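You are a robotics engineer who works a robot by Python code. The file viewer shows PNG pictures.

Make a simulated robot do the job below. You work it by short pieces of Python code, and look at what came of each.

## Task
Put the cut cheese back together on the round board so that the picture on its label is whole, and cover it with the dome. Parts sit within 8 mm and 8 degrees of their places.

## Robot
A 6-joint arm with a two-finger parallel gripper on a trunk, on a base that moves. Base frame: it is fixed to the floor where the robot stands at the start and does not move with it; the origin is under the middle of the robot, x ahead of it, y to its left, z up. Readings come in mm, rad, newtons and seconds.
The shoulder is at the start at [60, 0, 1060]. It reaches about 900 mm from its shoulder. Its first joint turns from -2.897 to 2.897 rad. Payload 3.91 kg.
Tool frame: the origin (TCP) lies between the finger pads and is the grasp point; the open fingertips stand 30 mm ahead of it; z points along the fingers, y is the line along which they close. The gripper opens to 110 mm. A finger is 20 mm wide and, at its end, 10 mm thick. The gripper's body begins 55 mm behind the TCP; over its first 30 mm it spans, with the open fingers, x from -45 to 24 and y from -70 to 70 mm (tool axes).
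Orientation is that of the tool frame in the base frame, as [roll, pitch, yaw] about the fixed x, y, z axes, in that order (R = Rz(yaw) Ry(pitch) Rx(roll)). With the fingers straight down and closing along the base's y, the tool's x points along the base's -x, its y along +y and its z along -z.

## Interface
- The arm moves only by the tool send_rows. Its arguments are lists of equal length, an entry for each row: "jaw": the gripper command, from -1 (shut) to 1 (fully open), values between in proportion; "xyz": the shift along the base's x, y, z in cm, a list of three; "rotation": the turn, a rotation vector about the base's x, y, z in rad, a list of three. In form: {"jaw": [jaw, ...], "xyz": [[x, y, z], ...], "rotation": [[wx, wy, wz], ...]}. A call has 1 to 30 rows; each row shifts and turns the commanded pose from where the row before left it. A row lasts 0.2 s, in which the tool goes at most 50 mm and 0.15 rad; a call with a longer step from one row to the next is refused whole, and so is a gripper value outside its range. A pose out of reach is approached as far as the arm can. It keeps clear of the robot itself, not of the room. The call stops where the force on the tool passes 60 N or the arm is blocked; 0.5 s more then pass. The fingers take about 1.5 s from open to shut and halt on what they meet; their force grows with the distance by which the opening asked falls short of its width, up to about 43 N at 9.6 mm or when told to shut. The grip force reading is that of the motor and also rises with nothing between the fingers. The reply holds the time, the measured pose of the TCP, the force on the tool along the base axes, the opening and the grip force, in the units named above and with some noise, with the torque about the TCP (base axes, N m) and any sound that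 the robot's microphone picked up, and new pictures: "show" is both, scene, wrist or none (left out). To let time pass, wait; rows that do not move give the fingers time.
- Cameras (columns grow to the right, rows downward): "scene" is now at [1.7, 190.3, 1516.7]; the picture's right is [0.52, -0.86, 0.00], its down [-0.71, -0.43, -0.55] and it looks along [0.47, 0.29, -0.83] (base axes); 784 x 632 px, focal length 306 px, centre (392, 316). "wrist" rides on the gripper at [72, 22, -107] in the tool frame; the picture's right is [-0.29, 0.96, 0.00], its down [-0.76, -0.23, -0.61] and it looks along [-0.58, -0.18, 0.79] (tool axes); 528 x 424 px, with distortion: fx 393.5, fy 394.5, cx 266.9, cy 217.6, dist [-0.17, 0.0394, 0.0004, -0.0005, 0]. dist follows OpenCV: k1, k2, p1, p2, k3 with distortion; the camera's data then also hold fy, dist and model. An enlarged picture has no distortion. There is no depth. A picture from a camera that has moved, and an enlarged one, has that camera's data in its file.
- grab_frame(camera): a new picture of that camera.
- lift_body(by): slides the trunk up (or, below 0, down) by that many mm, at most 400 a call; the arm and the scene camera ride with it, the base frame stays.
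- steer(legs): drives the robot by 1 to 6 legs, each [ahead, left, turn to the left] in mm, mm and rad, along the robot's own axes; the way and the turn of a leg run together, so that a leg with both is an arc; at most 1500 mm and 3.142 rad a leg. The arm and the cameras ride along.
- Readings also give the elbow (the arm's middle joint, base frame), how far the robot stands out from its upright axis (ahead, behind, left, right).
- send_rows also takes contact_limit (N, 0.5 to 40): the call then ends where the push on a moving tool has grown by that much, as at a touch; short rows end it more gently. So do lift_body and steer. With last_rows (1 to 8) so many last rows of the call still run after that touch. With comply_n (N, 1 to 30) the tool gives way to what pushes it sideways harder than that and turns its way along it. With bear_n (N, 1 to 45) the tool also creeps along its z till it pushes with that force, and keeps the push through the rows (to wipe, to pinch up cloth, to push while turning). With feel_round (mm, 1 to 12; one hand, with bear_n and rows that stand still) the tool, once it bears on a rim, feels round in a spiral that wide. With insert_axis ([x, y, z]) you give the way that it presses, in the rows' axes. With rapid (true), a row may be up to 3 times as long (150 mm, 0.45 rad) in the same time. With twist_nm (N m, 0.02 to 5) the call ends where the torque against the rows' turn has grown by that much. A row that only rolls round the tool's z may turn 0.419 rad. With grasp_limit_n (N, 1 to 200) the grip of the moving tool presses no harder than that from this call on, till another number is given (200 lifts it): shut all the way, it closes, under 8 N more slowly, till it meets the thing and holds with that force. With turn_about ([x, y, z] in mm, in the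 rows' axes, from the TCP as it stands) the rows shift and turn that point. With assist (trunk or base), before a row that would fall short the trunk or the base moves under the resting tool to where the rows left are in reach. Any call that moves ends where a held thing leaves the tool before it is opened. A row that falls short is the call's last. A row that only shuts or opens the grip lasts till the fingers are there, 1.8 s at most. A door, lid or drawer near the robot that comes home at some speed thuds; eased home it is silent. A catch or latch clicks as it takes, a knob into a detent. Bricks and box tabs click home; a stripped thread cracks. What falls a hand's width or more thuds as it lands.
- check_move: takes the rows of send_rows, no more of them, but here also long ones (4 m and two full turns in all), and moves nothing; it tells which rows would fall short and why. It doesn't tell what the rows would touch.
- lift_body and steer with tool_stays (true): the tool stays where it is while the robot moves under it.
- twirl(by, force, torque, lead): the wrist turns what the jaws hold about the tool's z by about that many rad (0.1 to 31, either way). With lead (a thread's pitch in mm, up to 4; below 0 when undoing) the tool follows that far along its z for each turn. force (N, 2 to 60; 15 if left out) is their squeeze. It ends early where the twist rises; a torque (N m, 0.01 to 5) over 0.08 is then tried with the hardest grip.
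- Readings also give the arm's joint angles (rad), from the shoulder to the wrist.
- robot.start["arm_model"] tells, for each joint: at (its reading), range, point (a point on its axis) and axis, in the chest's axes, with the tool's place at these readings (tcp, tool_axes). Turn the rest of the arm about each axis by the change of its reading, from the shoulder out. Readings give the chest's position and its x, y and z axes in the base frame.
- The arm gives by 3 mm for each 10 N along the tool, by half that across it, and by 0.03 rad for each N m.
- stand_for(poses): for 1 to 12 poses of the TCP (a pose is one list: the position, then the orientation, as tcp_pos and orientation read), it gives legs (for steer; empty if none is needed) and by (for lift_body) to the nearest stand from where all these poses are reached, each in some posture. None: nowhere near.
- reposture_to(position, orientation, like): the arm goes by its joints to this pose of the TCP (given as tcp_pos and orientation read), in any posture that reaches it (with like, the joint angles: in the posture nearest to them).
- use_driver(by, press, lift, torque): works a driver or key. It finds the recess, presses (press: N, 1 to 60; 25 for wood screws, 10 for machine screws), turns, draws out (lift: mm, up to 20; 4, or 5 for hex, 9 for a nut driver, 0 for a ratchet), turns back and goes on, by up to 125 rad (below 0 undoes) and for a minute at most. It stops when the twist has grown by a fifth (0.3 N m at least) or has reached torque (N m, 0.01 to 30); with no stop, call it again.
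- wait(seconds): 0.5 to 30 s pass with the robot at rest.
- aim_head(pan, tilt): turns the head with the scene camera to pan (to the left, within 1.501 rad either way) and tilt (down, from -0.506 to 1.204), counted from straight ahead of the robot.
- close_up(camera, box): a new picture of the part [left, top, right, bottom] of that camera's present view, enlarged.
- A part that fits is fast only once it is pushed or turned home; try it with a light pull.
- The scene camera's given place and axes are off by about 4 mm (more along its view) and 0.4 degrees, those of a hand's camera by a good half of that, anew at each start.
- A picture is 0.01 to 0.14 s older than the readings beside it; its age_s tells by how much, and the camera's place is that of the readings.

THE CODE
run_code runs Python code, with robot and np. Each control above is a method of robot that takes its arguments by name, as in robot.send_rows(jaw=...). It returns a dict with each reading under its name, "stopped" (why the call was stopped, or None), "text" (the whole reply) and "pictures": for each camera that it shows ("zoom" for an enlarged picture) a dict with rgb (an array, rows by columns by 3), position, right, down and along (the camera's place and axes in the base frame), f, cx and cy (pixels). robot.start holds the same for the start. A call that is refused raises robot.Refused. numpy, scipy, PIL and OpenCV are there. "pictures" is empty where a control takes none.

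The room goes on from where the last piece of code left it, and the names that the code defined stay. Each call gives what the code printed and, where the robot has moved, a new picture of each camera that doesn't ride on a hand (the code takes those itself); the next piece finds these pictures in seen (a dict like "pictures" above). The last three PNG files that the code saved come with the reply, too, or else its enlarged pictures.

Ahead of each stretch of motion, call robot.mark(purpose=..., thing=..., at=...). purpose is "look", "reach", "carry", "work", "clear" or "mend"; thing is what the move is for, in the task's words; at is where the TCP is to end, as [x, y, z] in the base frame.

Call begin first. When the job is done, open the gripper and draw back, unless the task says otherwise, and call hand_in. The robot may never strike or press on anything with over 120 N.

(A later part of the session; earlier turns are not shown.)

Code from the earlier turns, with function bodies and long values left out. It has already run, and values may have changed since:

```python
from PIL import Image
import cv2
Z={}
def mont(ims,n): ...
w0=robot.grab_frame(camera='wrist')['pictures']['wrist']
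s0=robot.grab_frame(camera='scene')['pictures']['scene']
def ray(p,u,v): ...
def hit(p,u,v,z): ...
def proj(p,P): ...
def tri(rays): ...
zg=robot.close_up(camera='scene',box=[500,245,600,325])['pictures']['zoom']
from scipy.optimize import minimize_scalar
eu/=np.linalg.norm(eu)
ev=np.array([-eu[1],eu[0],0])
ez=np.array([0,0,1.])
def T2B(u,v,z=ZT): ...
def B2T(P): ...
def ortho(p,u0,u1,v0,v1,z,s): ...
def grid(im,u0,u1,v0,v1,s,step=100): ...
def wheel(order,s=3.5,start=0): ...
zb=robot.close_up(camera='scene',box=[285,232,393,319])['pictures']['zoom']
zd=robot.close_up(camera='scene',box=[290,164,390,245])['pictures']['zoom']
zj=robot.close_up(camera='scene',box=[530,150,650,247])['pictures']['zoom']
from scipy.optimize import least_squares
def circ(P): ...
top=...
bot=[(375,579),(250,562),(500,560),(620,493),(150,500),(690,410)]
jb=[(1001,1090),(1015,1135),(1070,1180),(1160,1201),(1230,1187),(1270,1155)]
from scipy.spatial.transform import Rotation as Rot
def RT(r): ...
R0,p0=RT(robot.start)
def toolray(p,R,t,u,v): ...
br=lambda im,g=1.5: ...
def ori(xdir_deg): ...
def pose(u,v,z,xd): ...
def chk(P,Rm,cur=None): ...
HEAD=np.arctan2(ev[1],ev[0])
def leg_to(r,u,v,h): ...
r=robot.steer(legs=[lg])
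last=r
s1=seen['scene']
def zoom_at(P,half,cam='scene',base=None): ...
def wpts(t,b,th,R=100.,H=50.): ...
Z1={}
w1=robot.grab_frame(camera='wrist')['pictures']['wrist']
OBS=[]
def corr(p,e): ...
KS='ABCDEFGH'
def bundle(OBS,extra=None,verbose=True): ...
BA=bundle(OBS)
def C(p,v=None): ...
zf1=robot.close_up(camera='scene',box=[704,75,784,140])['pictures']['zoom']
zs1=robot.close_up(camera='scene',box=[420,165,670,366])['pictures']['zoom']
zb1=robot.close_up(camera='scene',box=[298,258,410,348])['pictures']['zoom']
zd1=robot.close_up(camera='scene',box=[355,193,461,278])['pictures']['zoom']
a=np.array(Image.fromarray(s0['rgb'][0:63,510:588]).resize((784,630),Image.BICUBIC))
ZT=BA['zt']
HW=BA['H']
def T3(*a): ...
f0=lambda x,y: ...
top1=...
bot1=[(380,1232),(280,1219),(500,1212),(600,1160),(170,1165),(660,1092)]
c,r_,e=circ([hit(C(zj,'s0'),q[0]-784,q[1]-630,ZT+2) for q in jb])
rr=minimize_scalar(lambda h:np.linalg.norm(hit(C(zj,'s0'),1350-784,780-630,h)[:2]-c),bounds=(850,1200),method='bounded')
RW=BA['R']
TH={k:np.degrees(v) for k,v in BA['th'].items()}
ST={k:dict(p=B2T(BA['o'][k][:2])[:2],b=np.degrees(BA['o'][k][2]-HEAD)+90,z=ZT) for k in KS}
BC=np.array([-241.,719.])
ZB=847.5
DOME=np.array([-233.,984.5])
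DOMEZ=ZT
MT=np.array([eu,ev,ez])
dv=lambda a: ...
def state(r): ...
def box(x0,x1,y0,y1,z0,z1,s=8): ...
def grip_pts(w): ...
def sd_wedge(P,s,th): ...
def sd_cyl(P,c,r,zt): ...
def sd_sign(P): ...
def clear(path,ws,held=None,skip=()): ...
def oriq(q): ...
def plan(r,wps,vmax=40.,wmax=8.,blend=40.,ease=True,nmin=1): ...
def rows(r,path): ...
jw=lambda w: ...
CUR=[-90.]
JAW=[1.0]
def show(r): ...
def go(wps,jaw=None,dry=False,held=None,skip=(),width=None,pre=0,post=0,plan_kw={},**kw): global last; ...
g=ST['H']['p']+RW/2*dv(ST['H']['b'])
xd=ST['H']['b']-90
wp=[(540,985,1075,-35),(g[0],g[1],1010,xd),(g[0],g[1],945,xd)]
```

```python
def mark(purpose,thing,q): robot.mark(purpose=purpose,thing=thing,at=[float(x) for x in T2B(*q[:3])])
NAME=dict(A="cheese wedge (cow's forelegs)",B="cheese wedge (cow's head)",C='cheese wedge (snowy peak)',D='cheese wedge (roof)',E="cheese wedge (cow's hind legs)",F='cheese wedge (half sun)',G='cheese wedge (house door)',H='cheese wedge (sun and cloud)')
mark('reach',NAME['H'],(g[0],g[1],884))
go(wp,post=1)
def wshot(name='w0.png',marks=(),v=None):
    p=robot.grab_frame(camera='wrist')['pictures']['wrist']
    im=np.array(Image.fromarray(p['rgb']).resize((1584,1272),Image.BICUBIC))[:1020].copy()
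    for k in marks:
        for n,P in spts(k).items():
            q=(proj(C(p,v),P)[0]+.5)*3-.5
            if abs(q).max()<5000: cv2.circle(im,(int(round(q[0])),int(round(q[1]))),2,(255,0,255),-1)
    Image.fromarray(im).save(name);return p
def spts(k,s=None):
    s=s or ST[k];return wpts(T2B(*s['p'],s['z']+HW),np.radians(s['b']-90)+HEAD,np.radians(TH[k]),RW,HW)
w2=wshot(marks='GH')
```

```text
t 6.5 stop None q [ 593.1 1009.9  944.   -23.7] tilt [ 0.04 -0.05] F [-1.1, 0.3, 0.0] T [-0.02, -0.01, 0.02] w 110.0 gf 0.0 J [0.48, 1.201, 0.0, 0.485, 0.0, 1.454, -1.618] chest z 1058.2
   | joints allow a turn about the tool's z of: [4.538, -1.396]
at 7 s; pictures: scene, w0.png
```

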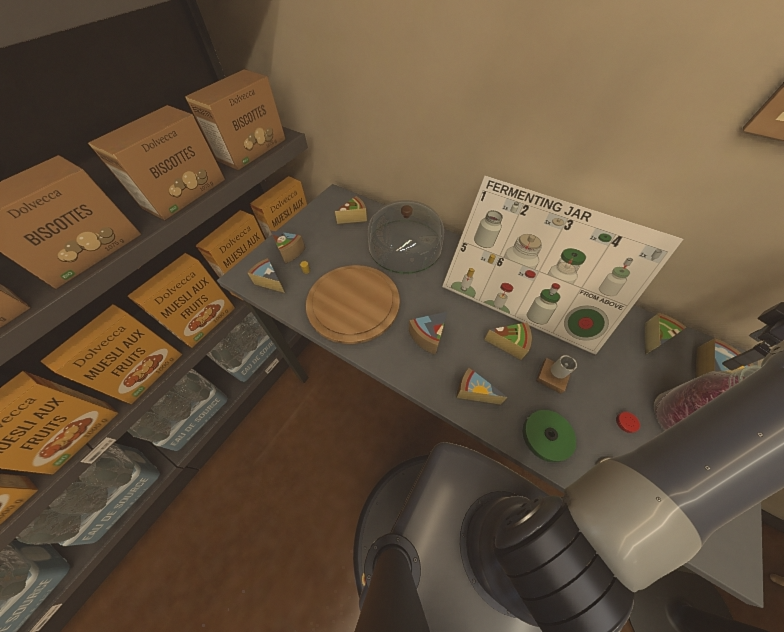

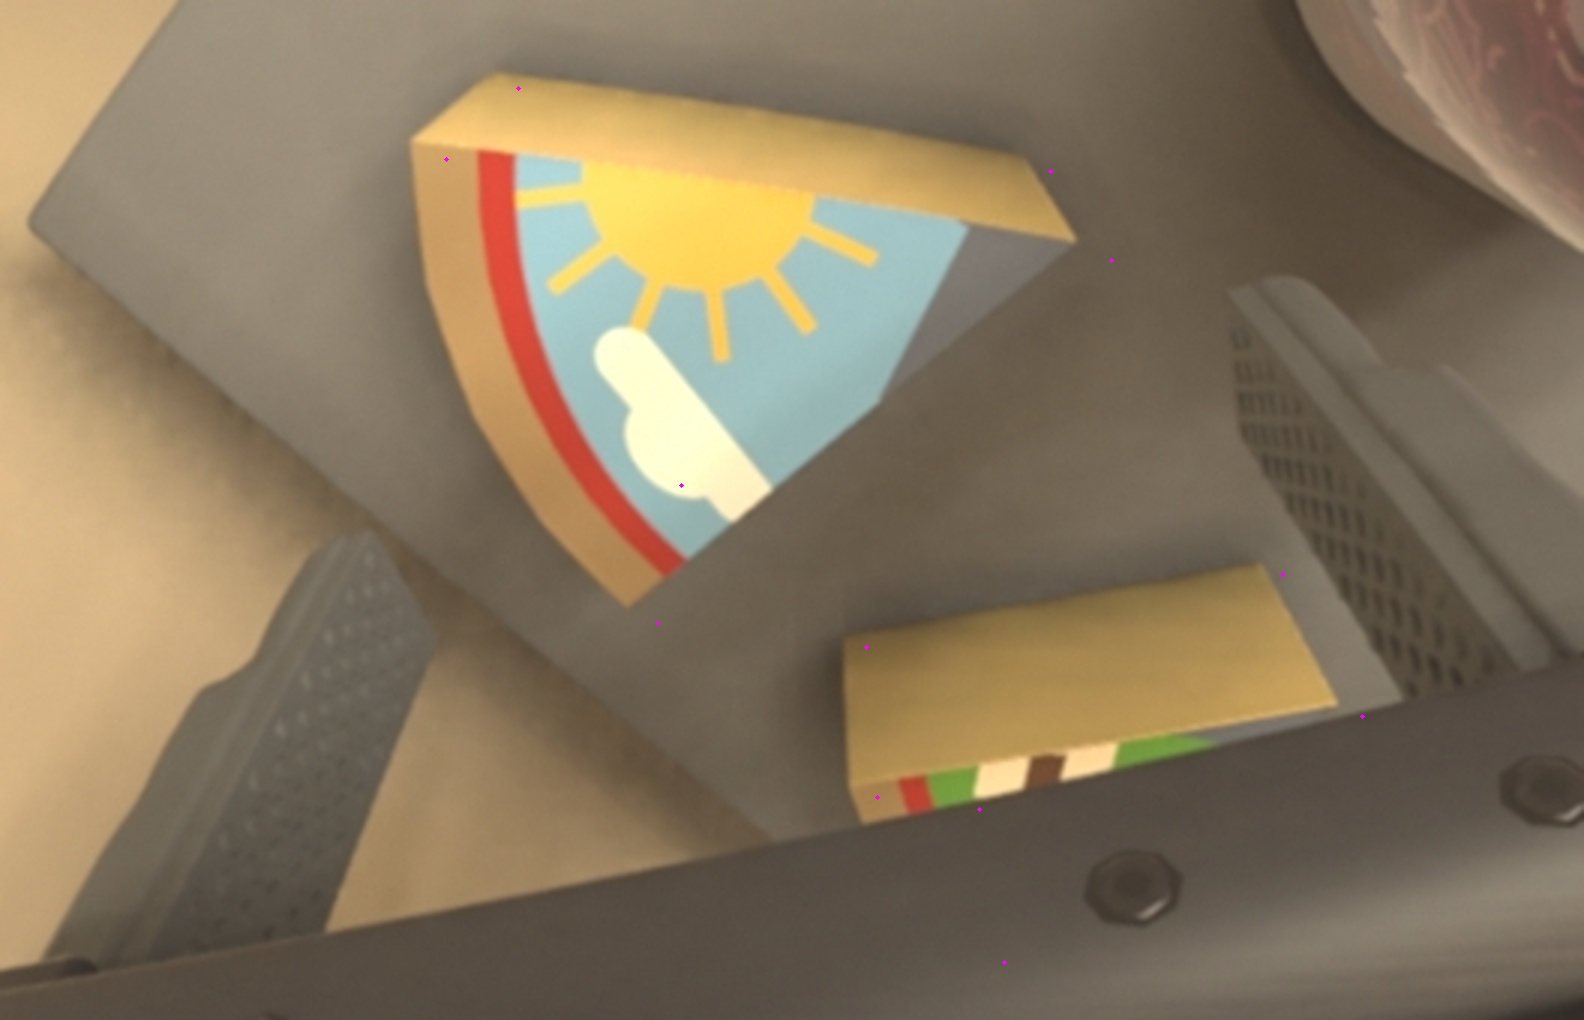

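```python
r2=last
R2,t2=RT(last);print('cam in tool',R2.T@(w2['position']-t2),R2.T@w2['right'],R2.T@w2['along'])
R1,t1=RT(r);print('cam in tool',R1.T@(w1['position']-t1),R1.T@w1['right'],R1.T@w1['along'])
print('cam in tool',R0.T@(w0['position']-p0),R0.T@w0['right'],R0.T@w0['along'])
x3=lambda q:((q[0]+.5)/3-.5,(q[1]+.5)/3-.5)
def addw(p,v,k,sg=0.6,**pts):
    for n,q in pts.items(): OBS.append((p,'w',v,k,n,x3(q),sg))
addw(w2,'w2','H',t=(1077,241),tb=(1026,158),r=(411,141),rb=(495,73),l=(628,607))
addw(w2,'w2','G',t=(1338,706),tb=(1260,564),r=(851,788),rb=(843,638))
BA=bundle(OBS)
for q,z in (((370,531),30),((436,643),30),((1226,294),30),((1241,434),30)):
    o,d=toolray(C(w2),R2,t2,*x3(q));print(q,(o+d*(z-o[2])/d[2]).round(1))
zz=[robot.close_up(camera='wrist',box=b)['pictures']['zoom'] for b in ([70,160,190,256],[380,75,500,171])]
Image.fromarray(np.hstack([br(z['rgb'][:420]) for z in zz])).resize((1584,630),Image.BICUBIC).save('m1.png')
```

```text
cam in tool [  71.04406957   20.29560062 -107.6170004 ] [-2.92776076e-01  9.56161044e-01 -7.26104559e-04] [-0.58246994 -0.1777658   0.79311271]
cam in tool [  71.89166608   24.0739812  -107.18718103] [-0.28892584  0.95735631 -0.00213946] [-0.58207252 -0.17383996  0.79442967]
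cam in tool [  71.70815298   24.32042128 -106.25736635] [-0.28963233  0.9571713   0.0011569 ] [-0.58191105 -0.17702521  0.79387753]
cost 34.12573867274021 230
s [ 1.3 -2.7  1.1] [-0.66 -0.12 -0.01] w [0.2 1.6 4.5] [ 0.15 -0.12 -0.13] [1.3 1.9 2.7]
zt 823.2+-3.0 H 51.2 R 99.7+-0.2 zb 843.2 sum 359.27832228360654
A [-478.5  954. ] [1.4 1.4] 61.3 42.8
B [-589.   778.9] [1.5 1.5] -5.5 48.8
C [-426.6  645. ] [1.3 1.2] 173.2 41.0
D [7.000e-01 7.984e+02] [0.8 0.7] 255.4 57.0
E [110.6 805.3] [0.8 0.7] 20.5 47.0
F [208.  669.7] [0.8 0.8] 186.2 33.9
G [466.4 979.3] [0.9 1. ] 80.1 36.9
H [577.8 969.9] [1.  1.1] 66.1 51.9
  out ('s0', 'G', 'lb', (225, 316)) [-1.6  5.5]
  out ('s1', 'H', 'lb', (132, 172)) [-1.1  3. ]
  out ('w1', 'G', 'lb', (202.75, 249.75)) [-0.1 -2.4]
(370, 531) [  5.9 -61.4  30. ]
(436, 643) [-14.1 -61.4  30. ]
(1226, 294) [ 5.8 53.8 30. ]
(1241, 434) [-13.8  53.8  30. ]
at 7 s; pictures: m1.png
```

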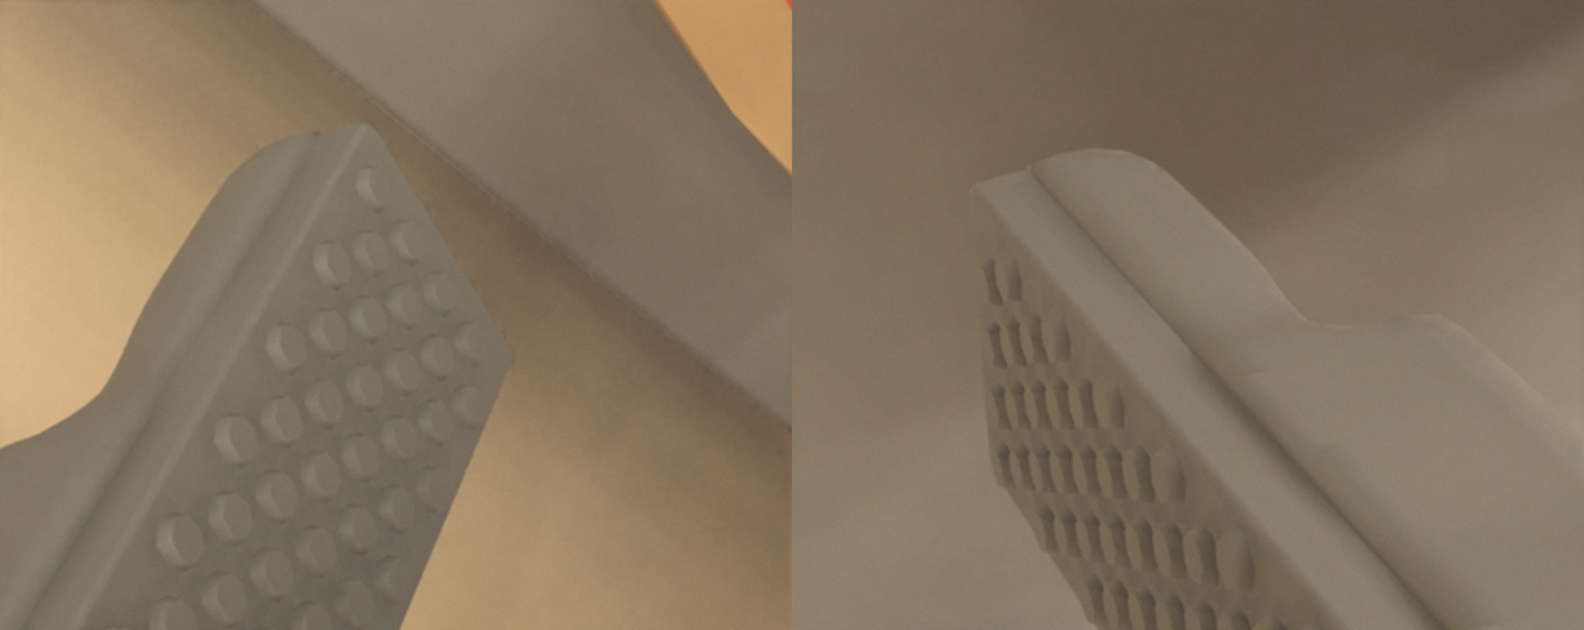

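```python
for i in range(4):
    g_=robot.grab_frame(camera='wrist');print([k for k in g_ if k!='pictures'] if i==0 else '',g_.get('tcp_pos'),g_['pictures']['wrist']['position'],g_['pictures']['wrist']['along'])
AM=robot.start['arm_model']
def fk(r):
    q=np.array(r['joint angles'])-AM['at'];Rm=np.eye(3);t=np.zeros(3)
    for i in range(7):
        a=np.array(AM['axis'][i])
        if not a.any(): continue
        Ri=Rot.from_rotvec(a/np.linalg.norm(a)*q[i]).as_matrix();p=np.array(AM['point'][i])
        t=t+Rm@(p-Ri@p);Rm=Rm@Ri
    Cx=np.array(r['chest axes']).T
    return Cx@(Rm@np.array(AM['tcp'])+t)+r['chest position']
for rr in (robot.start,r,last): print(fk(rr).round(1),rr['tcp_pos'])
```

```text
['stopped', 'text', 'taken'] None [1159.8   65.2 1051.7] [ 0.0365  0.607  -0.7938]
 None [1159.8   65.2 1051.7] [ 0.0365  0.607  -0.7938]
 None [1159.8   65.2 1051.7] [ 0.0365  0.607  -0.7938]
 None [1159.8   65.2 1051.7] [ 0.0365  0.607  -0.7938]
[ 466.6    2.1 1119.6] [466.9, 1.9, 1119.7]
[ 833.8  268.8 1120. ] [834.3, 269.1, 1119.4]
[1165.4  137.9  943.9] [1162.9, 138.9, 944.0]
at 7 s; pictures: none, as the robot has not moved
```

```python
Ms=[Rr.T@np.array([p['right'],p['down'],p['along']]).T for Rr,p in ((R0,w0),(R1,w1),(R2,w2))]
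U,_,Vt=np.linalg.svd(np.mean(Ms,0));MR=U@Vt;MP=np.array([72.,22.3,-107.])
print(MR.T.round(4))
def intool(p):
    q=dict(p);q['position']=MP;q['right'],q['down'],q['along']=MR.T;return q
def tool_of(p):
    Rc=np.array([p['right'],p['down'],p['along']]).T;U,_,Vt=np.linalg.svd(Rc);Rt=U@Vt@MR.T
    return Rt,np.array(p['position'])-Rt@MP
def qof(p):
    Rt,t=tool_of(p);x=MT@Rt[:,0];return np.r_[B2T(t),np.degrees(np.arctan2(x[1],x[0]))]
h15=lambda x,y:((x+.5)/1.5-.5,(y+.5)/1.5-.5)
FC=[(zz[0],h15(366,122)),(zz[0],h15(516,356)),(zz[1],h15(176,186)),(zz[1],h15(204,484))]
FE=[(zz[0],h15(75,630)),(zz[0],h15(400,630)),(zz[1],h15(548,630)),(zz[1],h15(303,625))]
def fing(e,zf=30.):
    P=[]
    for p,q in FC:
        o,d=ray(corr(intool(p),e),*q);P.append(o+d*(zf-o[2])/d[2])
    P=np.array(P);E=[]
    for (p,q),y in zip(FE,P[:,1]):
        o,d=ray(corr(intool(p),e),*q);E.append(o+d*(y-o[1])/d[1])
    return P,np.array(E)
print(*[a.round(1) for a in fing(np.zeros(6))],sep='\n')
def extra(d):
    P,E=fing(d['w'])
    return np.array([P[:,0].mean()/0.5,P[:,1].mean()/0.4,(P[0,0]+P[1,0]-P[2,0]-P[3,0])/2/0.4])
BA=bundle(OBS,extra)
print(*[a.round(1) for a in fing(BA['w'])],sep='\n');print(qof(w2),{k:v.round(3) for k,v in BA['v'].items()})
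```

```text
[[-2.904e-01  9.569e-01 -6.000e-04]
 [-7.595e-01 -2.309e-01 -6.082e-01]
 [-5.821e-01 -1.762e-01  7.938e-01]]
[[  9.5 -58.8  30. ]
 [-10.8 -58.4  30. ]
 [  9.7  57.4  30. ]
 [-11.9  57.7  30. ]]
[[  9.7 -58.8 -18.8]
 [-10.6 -58.4   1.6]
 [  9.9  57.4 -24.2]
 [-11.2  57.7  10.1]]
cost 36.06304825400927 233
s [ 0.8 -0.3  4.2] [-0.66 -0.1   0.02] w [ 0.8 -1.4  7.4] [ 0.14 -0.19 -0.14] [0.6 0.6 2.4]
zt 819.0+-2.1 H 51.2 R 99.7+-0.2 zb 839.0 sum 359.28124618617113
A [-478.7  954. ] [1.4 1.5] 61.2 42.8
B [-589.3  778.9] [1.5 1.5] -5.5 48.8
C [-426.9  645. ] [1.3 1.2] 173.1 41.0
D [6.000e-01 7.981e+02] [0.8 0.7] 255.3 57.0
E [110.5 805. ] [0.7 0.7] 20.5 47.0
F [207.8 669.2] [0.8 0.8] 186.1 33.9
G [466.5 978.7] [0.6 1. ] 80.1 36.9
H [577.9 969.3] [0.7 1.1] 66.1 51.9
  out ('s0', 'G', 'lb', (225, 316)) [-1.6  5.4]
  out ('s1', 'H', 'lb', (132, 172)) [-1.2  3.1]
  out ('w1', 'G', 'lb', (202.75, 249.75)) [-0.1 -2.4]
[[  9.5 -55.5  30. ]
 [ -9.8 -55.1  30. ]
 [  9.9  54.9  30. ]
 [-10.6  55.2  30. ]]
[[  9.4 -55.5 -16.3]
 [ -9.7 -55.1   3.1]
 [ 10.2  54.9 -21.9]
 [ -9.8  55.2  11. ]]
[ 593.05667525 1012.30335239  944.69116645  -23.86588088] {'s0': array([ 0.019,  0.177, -0.188, -0.   , -0.   ,  0.   ]), 's1': array([-0.007, -0.183,  0.218,  0.   ,  0.   , -0.   ]), 'w0': array([-0.037,  0.079,  0.032, -0.   , -0.   ,  0.   ]), 'w1': array([-0.171,  0.082,  0.136, -0.   , -0.   ,  0.   ]), 'w2': array([ 0.157,  0.068, -0.014,  0.   ,  0.   , -0.   ])}
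at 7 s; pictures: none, as the robot has not moved
```

```python
ZT=BA['zt'];HW=BA['H'];RW=BA['R'];TH={k:np.degrees(v) for k,v in BA['th'].items()}
ST={k:dict(p=B2T(BA['o'][k][:2])[:2],b=np.degrees(BA['o'][k][2]-HEAD)+90,z=ZT) for k in KS}
ZB=ZT+20.5;DOMEZ=ZT
def settle(r):
    # replace the noisy TCP reading by the steadier pose that comes with the hand camera's picture
    p=robot.grab_frame(camera='wrist')['pictures']['wrist'];Rt,t=tool_of(p)
    r=dict(r);r['raw']=(r['tcp_pos'],r['orientation']);r['tcp_pos']=list(t);r['orientation']=list(Rot.from_matrix(Rt).as_euler('xyz'));r['wp']=p;return r
_go=go
def go(wps,**kw):
    global last
    out=_go(wps,**kw)
    if out is not None:
        last=settle(last);print('   cam q',state(last).round(1),'tilt',np.degrees((MT@RT(last)[0][:,2])[:2]).round(2),'aim',np.round(wps[-1],1),'fk',B2T(fk(last)).round(1))
    return last
last=settle(last)
g=ST['H']['p']+RW/2*dv(ST['H']['b']);xd=ST['H']['b']-90
go([(g[0],g[1],925,xd),(g[0],g[1],ZT+HW+37,xd)],plan_kw=dict(vmax=20),post=1)
w3=wshot(marks='GH')
```

```text
t 7.9 stop None q [ 600.9 1014.2  909.2  -23.7] tilt [ 0.04 -0.05] F [0.1, -0.5, 0.0] T [0.03, 0.0, -0.03] w 110.0 gf 0.1 J [0.487, 1.26, 0.0, 0.48, 0.0, 1.401, -1.625] chest z 1058.2
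   | joints allow a turn about the tool's z of: [4.538, -1.396]
   cam q [ 601.  1014.3  907.2  -23.8] tilt [ 0.02 -0.  ] aim [ 598.1 1014.8  907.2  -23.9] fk [ 601.6 1013.4  906.4]
at 8 s; pictures: scene, w0.png
```

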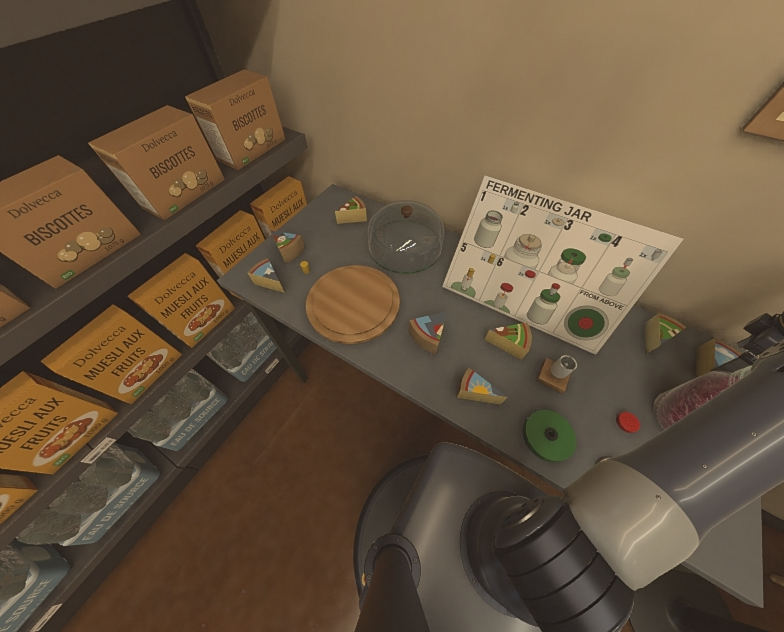

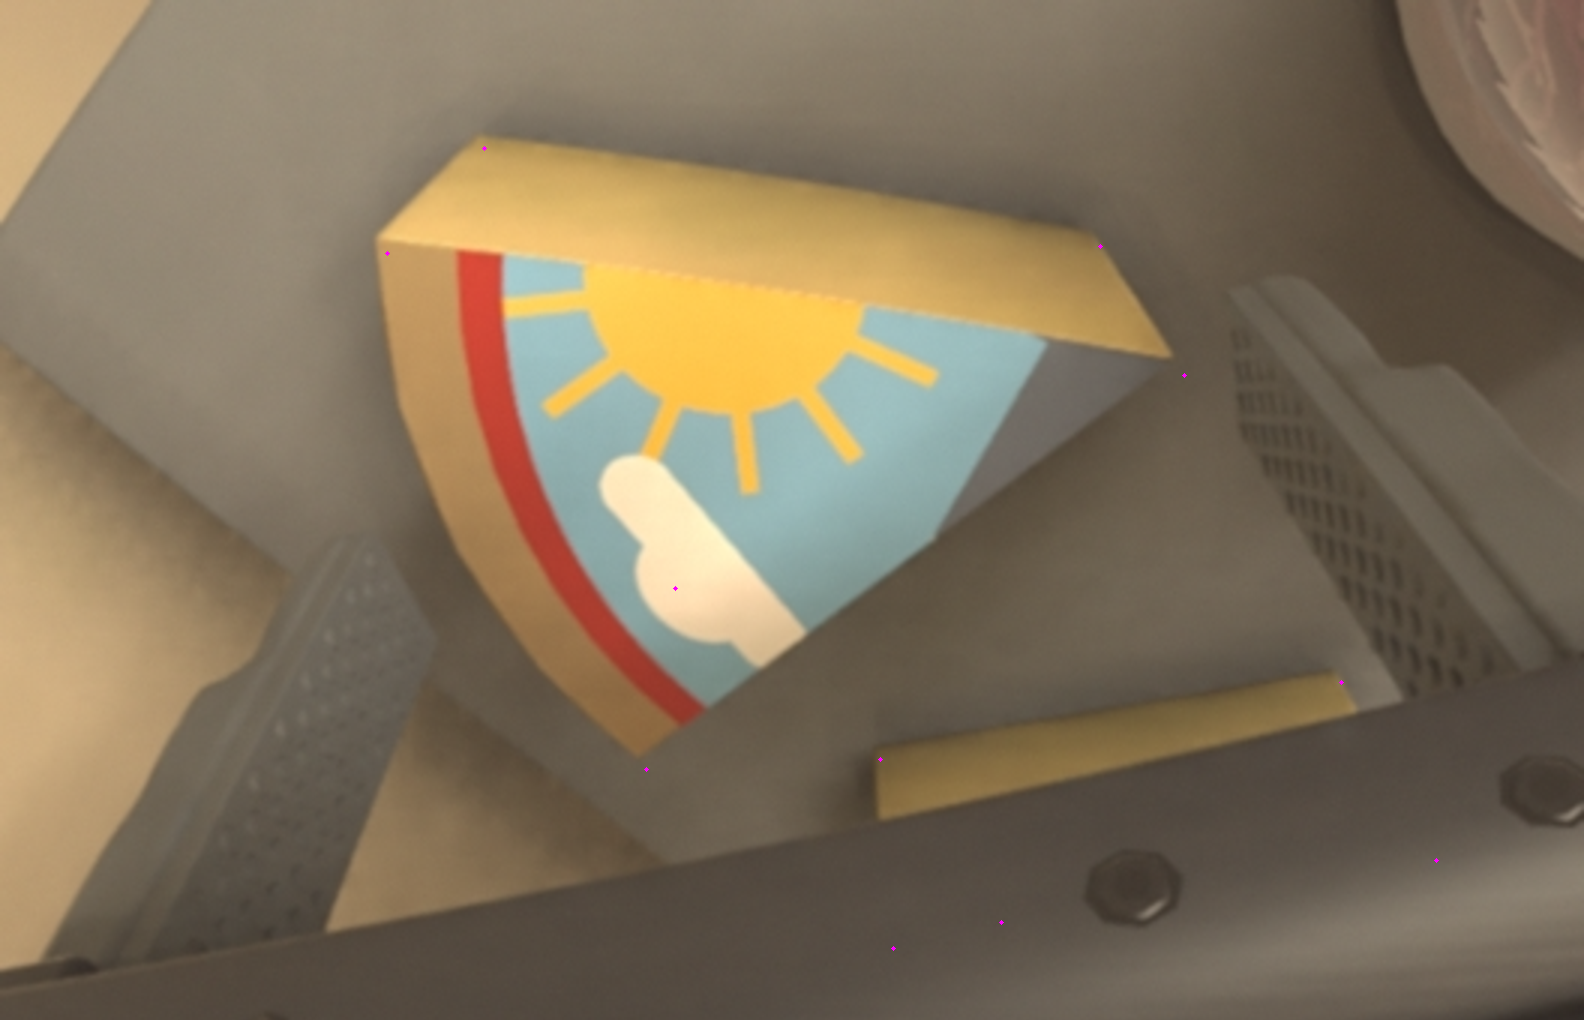

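```python
from scipy.ndimage import map_coordinates,gaussian_filter
CH=[r['chest position'],r2['chest position'],last['chest position']];CHA=[r['chest axes'],r2['chest axes'],last['chest axes']]
print(CH,CHA)
def fk2(r):
    r=dict(r);c=np.mean(CH,0)
    if abs(r['chest position'][2]-c[2])>3: c[2]=r['chest position'][2]
    r['chest position']=c;r['chest axes']=np.mean(CHA,0);return fk(r)
def settle(r):
    CH.append(r['chest position']);CHA.append(r['chest axes'])
    p=robot.grab_frame(camera='wrist')['pictures']['wrist'];Rt,tc=tool_of(p);t=fk2(r)
    r=dict(r);r['raw']=(r['tcp_pos'],r['orientation'],tc);r['tcp_pos']=list(t);r['orientation']=list(Rot.from_matrix(Rt).as_euler('xyz'))
    p=dict(p);p['position']=t+Rt@MP;p['w']=r['grip_width'];r['wp']=p;return r
def wshot(name='w0.png',marks=(),states=None):
    p=last['wp']
    im=np.array(Image.fromarray(p['rgb']).resize((1584,1272),Image.BICUBIC))[:1020].copy()
    for k in marks:
        P=outline(k,states[k] if states and k in states else ST[k])[0]
        for q in (proj(C(p),P)+.5)*3-.5:
            if abs(q).max()<5000: cv2.circle(im,(int(round(q[0])),int(round(q[1]))),2,(255,0,255),-1)
    Image.fromarray(im).save(name);return p
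RING=[83.5,89.3]
def outline(k,s,cam=None,bottom=True):
    # sample points and tangents (base frame) of the label's edges and of the cut faces' lower edges
    th=TH[k];P=[];T=[];kind=[];zt=s['z']+HW
    for sg in(-1,1):
        d=dv(s['b']+sg*th/2);n=dv(s['b']+sg*(th/2+90))
        for t in np.arange(6,98,3.):
            P.append(np.r_[s['p']+t*d,zt]);T.append(np.r_[d,0]);kind.append(0 if sg<0 else 1)
        if bottom and cam is not None and (B2T(cam)[:2]-s['p'])@n>15:
            for t in np.arange(6,98,6.): P.append(np.r_[s['p']+t*d,s['z']]);T.append(np.r_[d,0]);kind.append(4)
            for t in (0,RW):
                for h in np.arange(8,HW-5,6.): P.append(np.r_[s['p']+t*d,s['z']+h]);T.append([0,0,1]);kind.append(5)
    for j,rr in enumerate(RING):
        for a in np.arange(-th/2+2,th/2-1.9,2.):
            P.append(np.r_[s['p']+rr*dv(s['b']+a),zt]);T.append(np.r_[dv(s['b']+a+90),0]);kind.append(2+j)
    P=np.array(P);T=np.array(T,float)
    if s.get('droop'):
        x=(P[:,:2]-s['p'])@dv(s['b']);P[:,2]-=(92-x)*np.radians(s['droop'])
    return P@MT,T@MT,np.array(kind)
def gmask(w):
    m=np.zeros((424,528),np.uint8);pc=corr(intool(w3),BA['w'])
    cv2.fillPoly(m,[np.array([(0,322),(264,273),(528,214),(528,424),(0,424)])],1)
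    for sg in(-1,1):
        for bx in (box(-11,11,w/2-1,w/2+13,0,31),box(-11,11,w/2-1,w/2+19,-50,6)):
            cv2.fillConvexPoly(m,cv2.convexHull(proj(pc,bx*[1,sg,1]).astype(np.int32)),1)
    return cv2.dilate(m,np.ones((5,5),np.uint8))>0
def fitw(p,k,s0,free=(),rngs=(4.,2.5,1.2),verbose=True,kinds=None,occl=None,pc=None):
    pc=pc or C(p);im=gaussian_filter(p['rgb'].astype(float),(0.7,0.7,0));Hh,Ww=im.shape[:2]
    m=gmask(p['w']) if 'w' in p else np.zeros((Hh,Ww),bool)
    red=im[...,0]-1.6*im[...,1]
    s=dict(s0);s.setdefault('droop',0.)
    def mk(x):
        o=dict(s,p=np.array(x[:2]),b=x[2])
        for j,f in enumerate(free): o[f]=x[3+j]
        return o
    x=np.r_[s['p'],s['b'],[s[f] for f in free]]
    for rg in rngs:
        P,T,kind=outline(k,mk(x),pc['position']);n0=len(P);q=proj(pc,P);t=proj(pc,P+T*.5)-q;t/=np.linalg.norm(t,axis=1)[:,None];nn=np.c_[-t[:,1],t[:,0]]
        sc=pc['f']/((P-pc['position'])@pc['along'])
        ok=(q[:,0]>4)&(q[:,0]<Ww-5)&(q[:,1]>4)&(q[:,1]<Hh-5)&(sc>0)
        ok&=~m[q[:,1].clip(0,Hh-1).astype(int),q[:,0].clip(0,Ww-1).astype(int)]
        if kinds is not None: ok&=np.isin(kind,kinds)
        if occl is not None: ok&=~occl(P,pc)
        E=q.copy()
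        for i in np.where(ok)[0]:
            a=np.arange(-rg*sc[i]-1,rg*sc[i]+1.01,.25);xy=q[i]+a[:,None]*nn[i]
            if kind[i] in(2,3):
                rad=P[i]-T2B(*x[:2],P[i][2]);sg=np.sign((proj(pc,P[i]+rad*.005)[0]-q[i])@nn[i])*(1 if kind[i]==2 else -1)
                gr=sg*np.gradient(map_coordinates(red,xy.T[::-1],order=1,mode='nearest'))*4
            else:
                gr=np.linalg.norm([np.gradient(map_coordinates(im[...,c],xy.T[::-1],order=1,mode='nearest')) for c in range(3)],axis=0)*4
            gr=gaussian_filter(gr,2);j=np.argmax(gr)
            if gr[j]<3.5 or j<2 or j>len(a)-3: ok[i]=False
            E[i]=xy[j]
        cam0=pc['position'] if True else None
        def res(x):
            P2=outline(k,mk(x),cam0)[0]
            if len(P2)!=n0: return np.full(ok.sum(),1.)
            return (((proj(pc,P2)-E)*nn).sum(1)/sc)[ok]
        if ok.sum()<8: print(k,'too few edges');return None
        so=least_squares(res,x,loss='cauchy',f_scale=0.35);x=so.x
    o=mk(x);e=so.fun
    if verbose: print(k,'p',o['p'].round(1),'b %.1f'%o['b'],{f:round(o[f],1) for f in free},'n',[(int(c),int((kind[ok]==c).sum()),round(float(np.median(e[kind[ok]==c])),2)) for c in np.unique(kind[ok])],'mad %.2f'%np.median(abs(e)))
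    return o
def rel(s,q=None):
    q=state(last) if q is None else q;d=s['p']-q[:2];return np.array([d@dv(q[3]),d@dv(q[3]-90),q[2]-s['z'],s['b']-q[3]])
last=settle(last);print(state(last))
sH=fitw(last['wp'],'H',ST['H']);sH2=fitw(last['wp'],'H',sH,free=('z',));print(rel(sH),rel(sH2))
wshot(marks='H',states={'H':sH})
```

```text
[[468.9, -20.4, 1059.3], [470.7, -20.7, 1058.2], [470.9, -20.6, 1058.2]] [[[0.7857, 0.6185, -0.0001], [-0.6185, 0.7857, -0.0006], [-0.0002, 0.0005, 1.0]], [[0.786, 0.6183, -0.0011], [-0.6183, 0.786, 0.0003], [0.0011, 0.0005, 1.0]], [[0.786, 0.6183, -0.0013], [-0.6183, 0.786, 0.0004], [0.0012, 0.0005, 1.0]]]
[ 601.17039147 1013.00059601  906.96553484  -23.84586884]
H too few edges
Traceback (most recent call last):
  File "code24", line 89, in <module>
    sH=fitw(last['wp'],'H',ST['H']);sH2=fitw(last['wp'],'H',sH,free=('z',));print(rel(sH),rel(sH2))
                                        ~~~~^^^^^^^^^^^^^^^^^^^^^^^^^^^^^^^
  File "code24", line 52, in fitw
    s=dict(s0);s.setdefault('droop',0.)
TypeError: 'NoneType' object is not iterable
at 8 s; pictures: none, as the robot has not moved
```

```python
def irls(res,x,scale):
    x=np.array(x,float)
    for it in range(10):
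        f=res(x);J=np.array([(res(x+np.eye(len(x))[j]*.01)-f)/.01 for j in range(len(x))]).T
        c=max(0.3,scale*0.6**it);w=1/(1+(f/c)**2)
        x=x-np.linalg.solve((J.T*w)@J+1e-3*np.eye(len(x)),(J.T*w)@f)
    return x,res(x)
def fitw(p,k,s0,free=(),rngs=(4.,2.5,1.2),verbose=True,kinds=None,occl=None,pc=None):
    pc=pc or C(p);im=gaussian_filter(p['rgb'].astype(float),(0.7,0.7,0));Hh,Ww=im.shape[:2]
    m=gmask(p['w']) if 'w' in p else np.zeros((Hh,Ww),bool)
    red=im[...,0]-1.6*im[...,1]
    s=dict(s0);s.setdefault('droop',0.);th0=TH[k]
    def mk(x):
        o=dict(s,p=np.array(x[:2]),b=x[2])
        for j,f in enumerate(free): o[f]=x[3+j]
        return o
    x=np.r_[s['p'],s['b'],[s[f] for f in free]]
    for rg in rngs:
        x0=x.copy()
        P,T,kind=outline(k,mk(x),pc['position']);n0=len(P);q=proj(pc,P);t=proj(pc,P+T*.5)-q;t/=np.linalg.norm(t,axis=1)[:,None];nn=np.c_[-t[:,1],t[:,0]]
        sc=pc['f']/((P-pc['position'])@pc['along'])
        ok=(q[:,0]>4)&(q[:,0]<Ww-5)&(q[:,1]>4)&(q[:,1]<Hh-5)&(sc>0)
        ok&=~m[q[:,1].clip(0,Hh-1).astype(int),q[:,0].clip(0,Ww-1).astype(int)]
        if kinds is not None: ok&=np.isin(kind,kinds)
        if occl is not None: ok&=~occl(P,pc)
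        E=q.copy()
        for i in np.where(ok)[0]:
            a=np.arange(-rg*sc[i]-1,rg*sc[i]+1.01,.25);xy=q[i]+a[:,None]*nn[i]
            if kind[i] in(2,3):
                rad=P[i]-T2B(*x[:2],P[i][2]);sg=np.sign((proj(pc,P[i]+rad*.005)[0]-q[i])@nn[i])*(1 if kind[i]==2 else -1)
                gr=sg*np.gradient(map_coordinates(red,xy.T[::-1],order=1,mode='nearest'))*4
            else:
                gr=np.linalg.norm([np.gradient(map_coordinates(im[...,c],xy.T[::-1],order=1,mode='nearest')) for c in range(3)],axis=0)*4
            gr=gaussian_filter(gr,2);j=np.argmax(gr)
            if gr[j]<3.0 or j<2 or j>len(a)-3: ok[i]=False
            E[i]=xy[j]
        cT=B2T(pc['position']);crel=np.array([(cT[:2]-x0[:2])@dv(x0[2]),(cT[:2]-x0[:2])@dv(x0[2]+90)])
        def res(x):
            cam=T2B(*(x[:2]+crel[0]*dv(x[2])+crel[1]*dv(x[2]+90)),cT[2])
            return (((proj(pc,outline(k,mk(x),cam)[0])-E)*nn).sum(1)/sc)[ok]
        if ok.sum()<8: print(k,'too few edges');return None
        x,e=irls(res,x,rg)
    o=mk(x)
    if verbose: print(k,'p',o['p'].round(1),'b %.1f'%o['b'],{f:round(float(o[f]),1) for f in free},'n',[(int(c),int((kind[ok]==c).sum()),round(float(np.median(e[kind[ok]==c])),2)) for c in np.unique(kind[ok])],'mad %.2f'%np.median(abs(e)))
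    return o
sH=fitw(last['wp'],'H',ST['H']);sH2=fitw(last['wp'],'H',sH,free=('z',));print(rel(sH),rel(sH2))
wshot(marks='H',states={'H':sH})
pc=C(last['wp'])
for q in ((458,251),(503,255),(682,727),(706,708),(378,238),(639,756),(456,550),(1173,357)):
    print(q,np.linalg.norm(B2T(hit(pc,*x3(q),ZT+HW))[:2]-sH['p']).round(1))
```

```text
H p [580.7 967.7] b 66.1 {} n [(0, 31, -0.02), (1, 30, -0.02), (2, 24, -0.17), (3, 24, 0.17), (4, 16, -0.04), (5, 14, 0.2)] mad 0.11
H p [580.7 967.7] b 66.2 {'z': 818.9} n [(0, 31, -0.03), (1, 30, 0.01), (2, 24, -0.21), (3, 24, 0.11), (4, 16, -0.05), (5, 14, 0.2)] mad 0.10
[-0.38160358 49.70790854 87.93350627 89.9954651 ] [-0.44676382 49.69059054 88.1136705  90.00370377]
(458, 251) 89.0
(503, 255) 83.5
(682, 727) 89.2
(706, 708) 83.8
(378, 238) 98.8
(639, 756) 98.6
(456, 550) 99.2
(1173, 357) 0.4
at 8 s; pictures: w0.png
```

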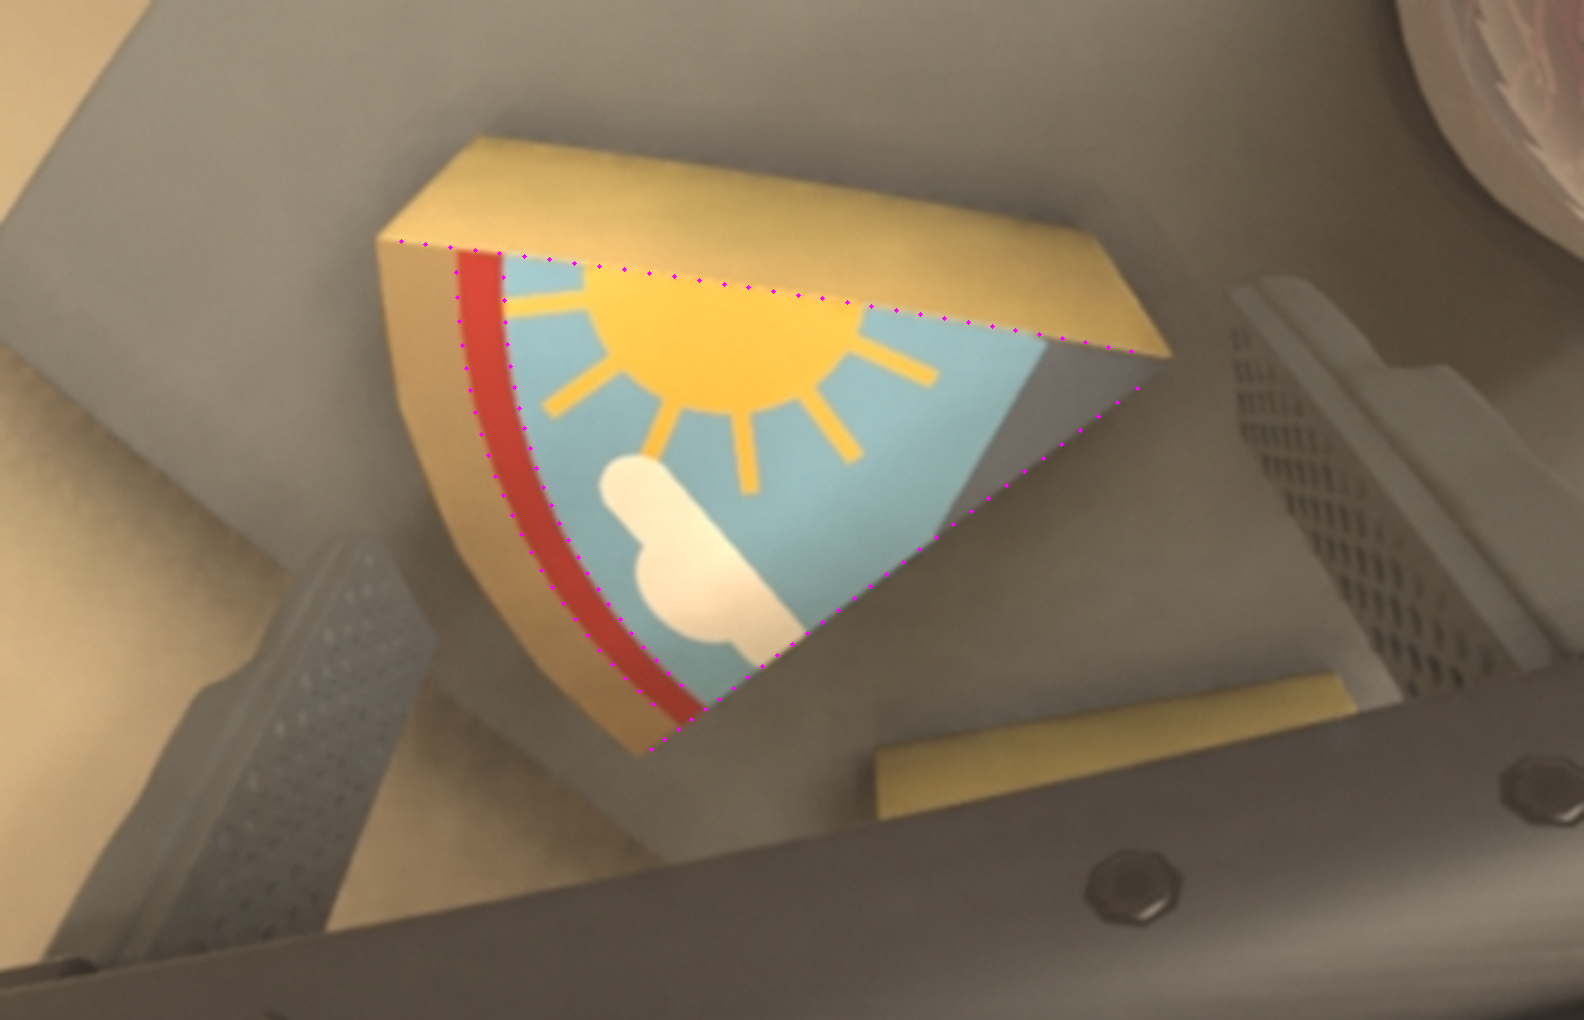

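```python
RING=[83.7,89.1];RW=99.4;ST['H']=sH
def grip(jaw,n=1,**kw):
    global last
    last=robot.send_rows(jaw=[jaw]*n,xyz=[[0,0,0]]*n,rotation=[[0,0,0]]*n,**kw);JAW[0]=jaw;show(last);last=settle(last);return last
g=sH['p']+RW/2*dv(sH['b']);xd=sH['b']-90
go([(g[0],g[1],ZT+HW+6,xd)],plan_kw=dict(vmax=12))
grip(-1,grasp_limit_n=18)
sH=fitw(last['wp'],'H',ST['H']);print(rel(sH));fitw(last['wp'],'H',sH,free=('z',))
wshot(marks='H',states={'H':sH})
```

```text
t 9.3 stop None q [ 600.1 1013.6  878.   -23.7] tilt [ 0.04 -0.05] F [-0.9, -0.4, 0.5] T [0.08, -0.01, 0.03] w 110.0 gf 0.1 J [0.485, 1.299, 0.0, 0.494, 0.0, 1.349, -1.623] chest z 1058.2
   | joints allow a turn about the tool's z of: [4.538, -1.396]
   cam q [ 600.  1013.6  876.5  -23.9] tilt [-0.01 -0.11] aim [ 600.8 1013.1  876.2  -23.9] fk [ 600.4 1013.8  876.1]
t 10.3 stop None q [ 599.9 1014.2  878.3  -23.8] tilt [-0.01 -0.16] F [0.1, 1.6, 0.7] T [0.02, -0.03, 0.02] w 99.8 gf 16.8 J [0.485, 1.302, 0.0, 0.483, 0.0, 1.358, -1.623] chest z 1058.2
   | mean force: [-0.52, 0.24, -0.03]
   | joints allow a turn about the tool's z of: [4.538, -1.396]
H p [581.3 969.3] b 66.2 {} n [(0, 30, -0.05), (1, 22, 0.4), (2, 24, -0.06), (3, 16, -0.17), (4, 16, -0.19), (5, 10, 0.1)] mad 0.12
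[ 0.69035264 49.07386074 58.89855651 89.96269966]
H p [581.5 968.9] b 66.2 {'z': 819.9} n [(0, 30, -0.02), (1, 23, 0.03), (2, 24, -0.0), (3, 16, -0.04), (4, 16, -0.07), (5, 9, 0.15)] mad 0.05
at 10 s; pictures: scene, w0.png
```

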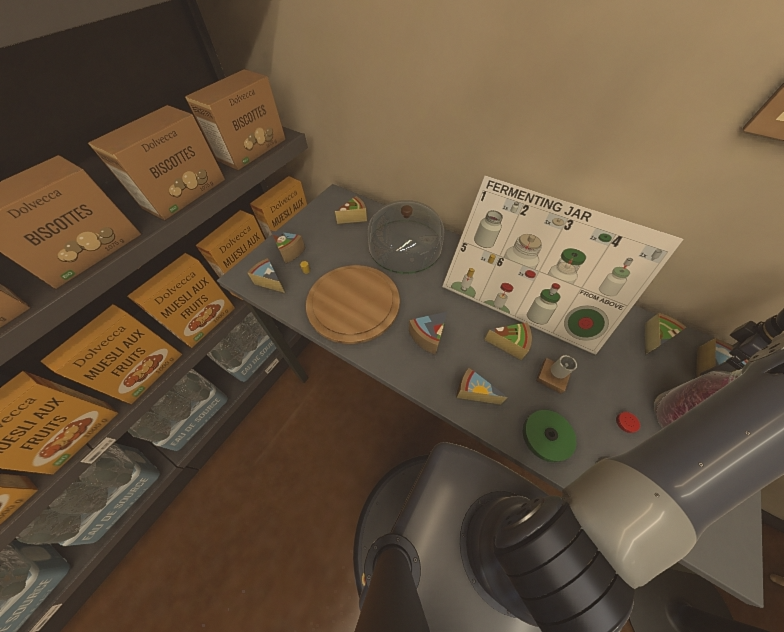

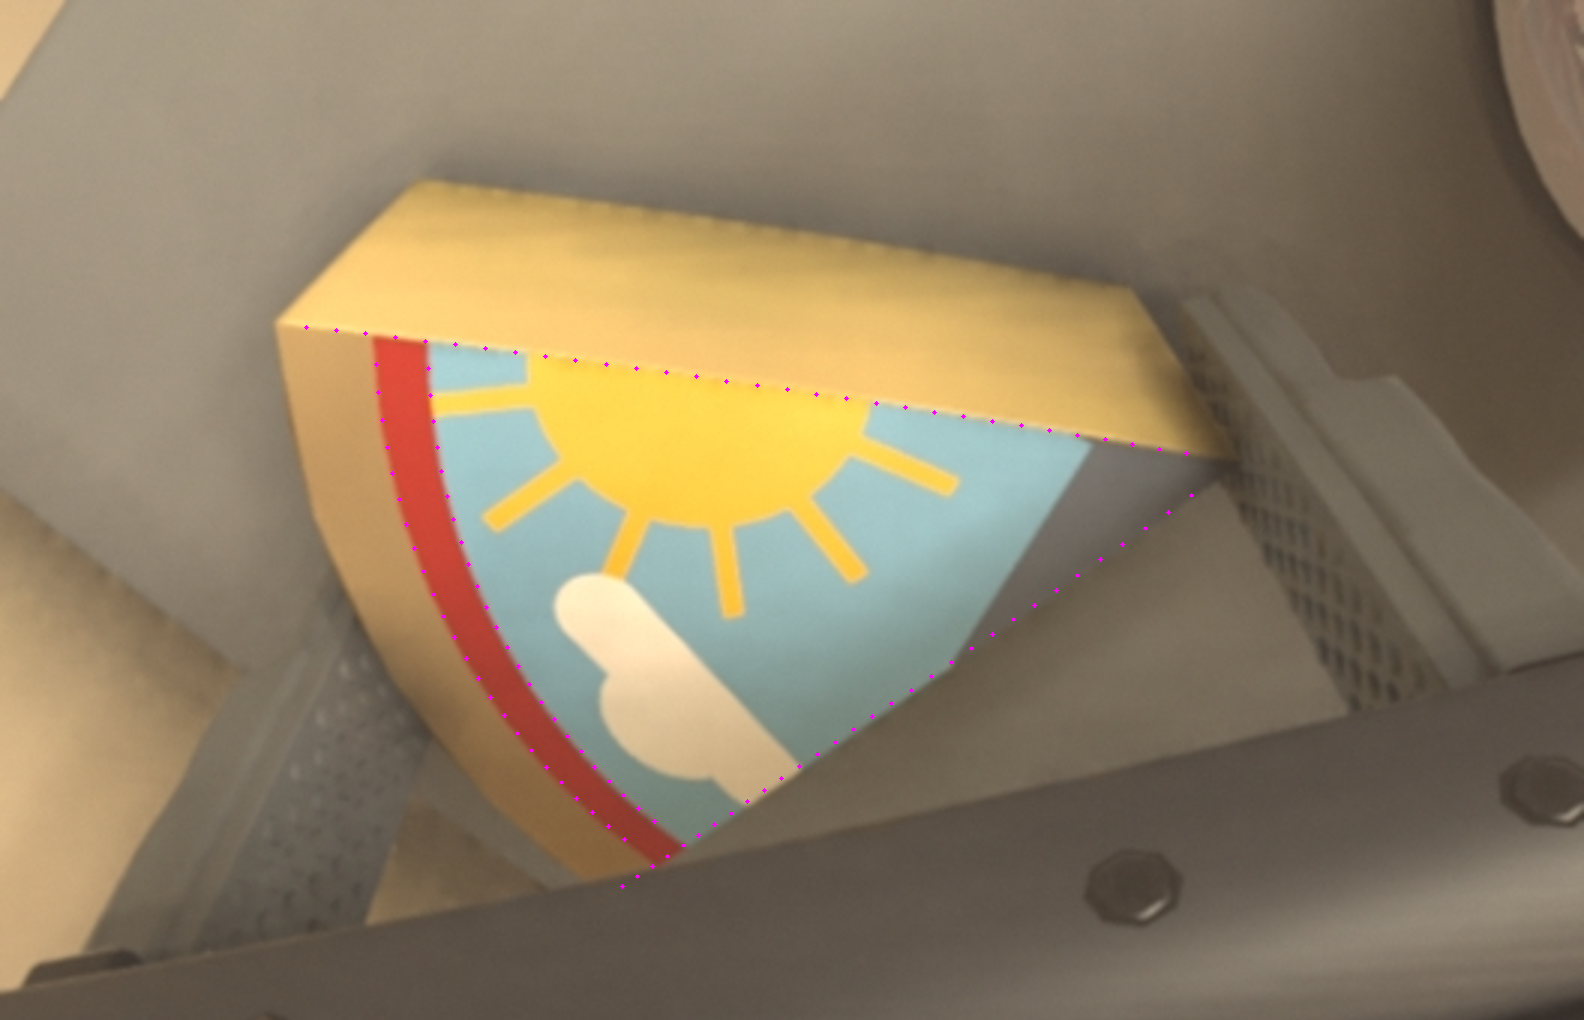

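```python
sH=fitw(last['wp'],'H',sH,free=('z',));INH=rel(sH)
for z in (836,839,842):
    for p,v,pts in ((zb,'s0',top),(zb1,'s1',[(a,b-630) for a,b in top1])):
        c,r_,e=circ([hit(C(p,v),*q,z) for q in pts]);print(z,v,B2T(c).round(1),r_.round(1),e.round(2))
ORD='BFHCDGEA';tot=sum(TH.values());a=-34.4;TB={}
for k in ORD: TB[k]=a+TH[k]*180/tot;a+=TH[k]*360/tot
print({k:round(v,1) for k,v in TB.items()})
def heldpts(k,inh):
    # wedge points in the tool frame; inh=(tip x, tip y, depth of bottom, bisector - tool x)
    P=[]
    for a in np.linspace(-TH[k]/2,TH[k]/2,7):
        for t in np.linspace(0,RW,12):
            for z in (inh[2],inh[2]-HW/2,inh[2]-HW): P.append([inh[0]+t*np.cos(np.radians(inh[3]+a)),inh[1]-t*np.sin(np.radians(inh[3]+a)),z])
    return np.array(P)
def tcp_for(tip,b,zb,inh,near):
    xd=b-inh[3];xd+=360*np.round((near-xd)/360);p=np.array(tip)-inh[0]*dv(xd)-inh[1]*dv(xd-90);return (p[0],p[1],zb+inh[2],xd)
BC=np.array([-241.,720.]);ZB=839.5
q=tcp_for(BC,TB['H'],ZB+30,INH,-20);print(q)
s=state(last)
wp=[(s[0],s[1],965,s[3]),(455,985,1005,-20),(380,840,1005,-18),(q[0],q[1],985,q[3]),q]
go(wp,dry=True,held=heldpts('H',INH),skip='H',width=100,plan_kw=dict(vmax=45,blend=[40,70,100,60]))
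```

```text
H p [581.5 968.9] b 66.2 {'z': 819.9} n [(0, 30, -0.02), (1, 23, 0.03), (2, 24, -0.0), (3, 16, -0.04), (4, 16, -0.07), (5, 9, 0.15)] mad 0.05
836 s0 [-241.9  723.     0. ] 109.7 0.67
836 s1 [-243.7  722.4    0. ] 108.1 1.08
839 s0 [-241.5  720.3    0. ] 109.2 0.67
839 s1 [-242.1  720.9    0. ] 107.6 1.07
842 s0 [-241.1  717.7    0. ] 108.7 0.67
842 s1 [-240.6  719.3    0. ] 107.1 1.07
{'B': np.float64(-9.9), 'F': np.float64(31.5), 'H': np.float64(74.4), 'C': np.float64(121.0), 'D': np.float64(170.0), 'G': np.float64(217.0), 'E': np.float64(259.1), 'A': np.float64(304.1)}
(np.float64(-228.70234459371187), np.float64(767.8926195722387), np.float64(927.577254016134), np.float64(-15.598528894052663))
25 rows; clear {'sign': 31.9, 'jar': 26.2, 'airlock': 35.0, 'board': 30.0, 'dome': 29.1}
every row is in reach
at 10 s; pictures: scene
```

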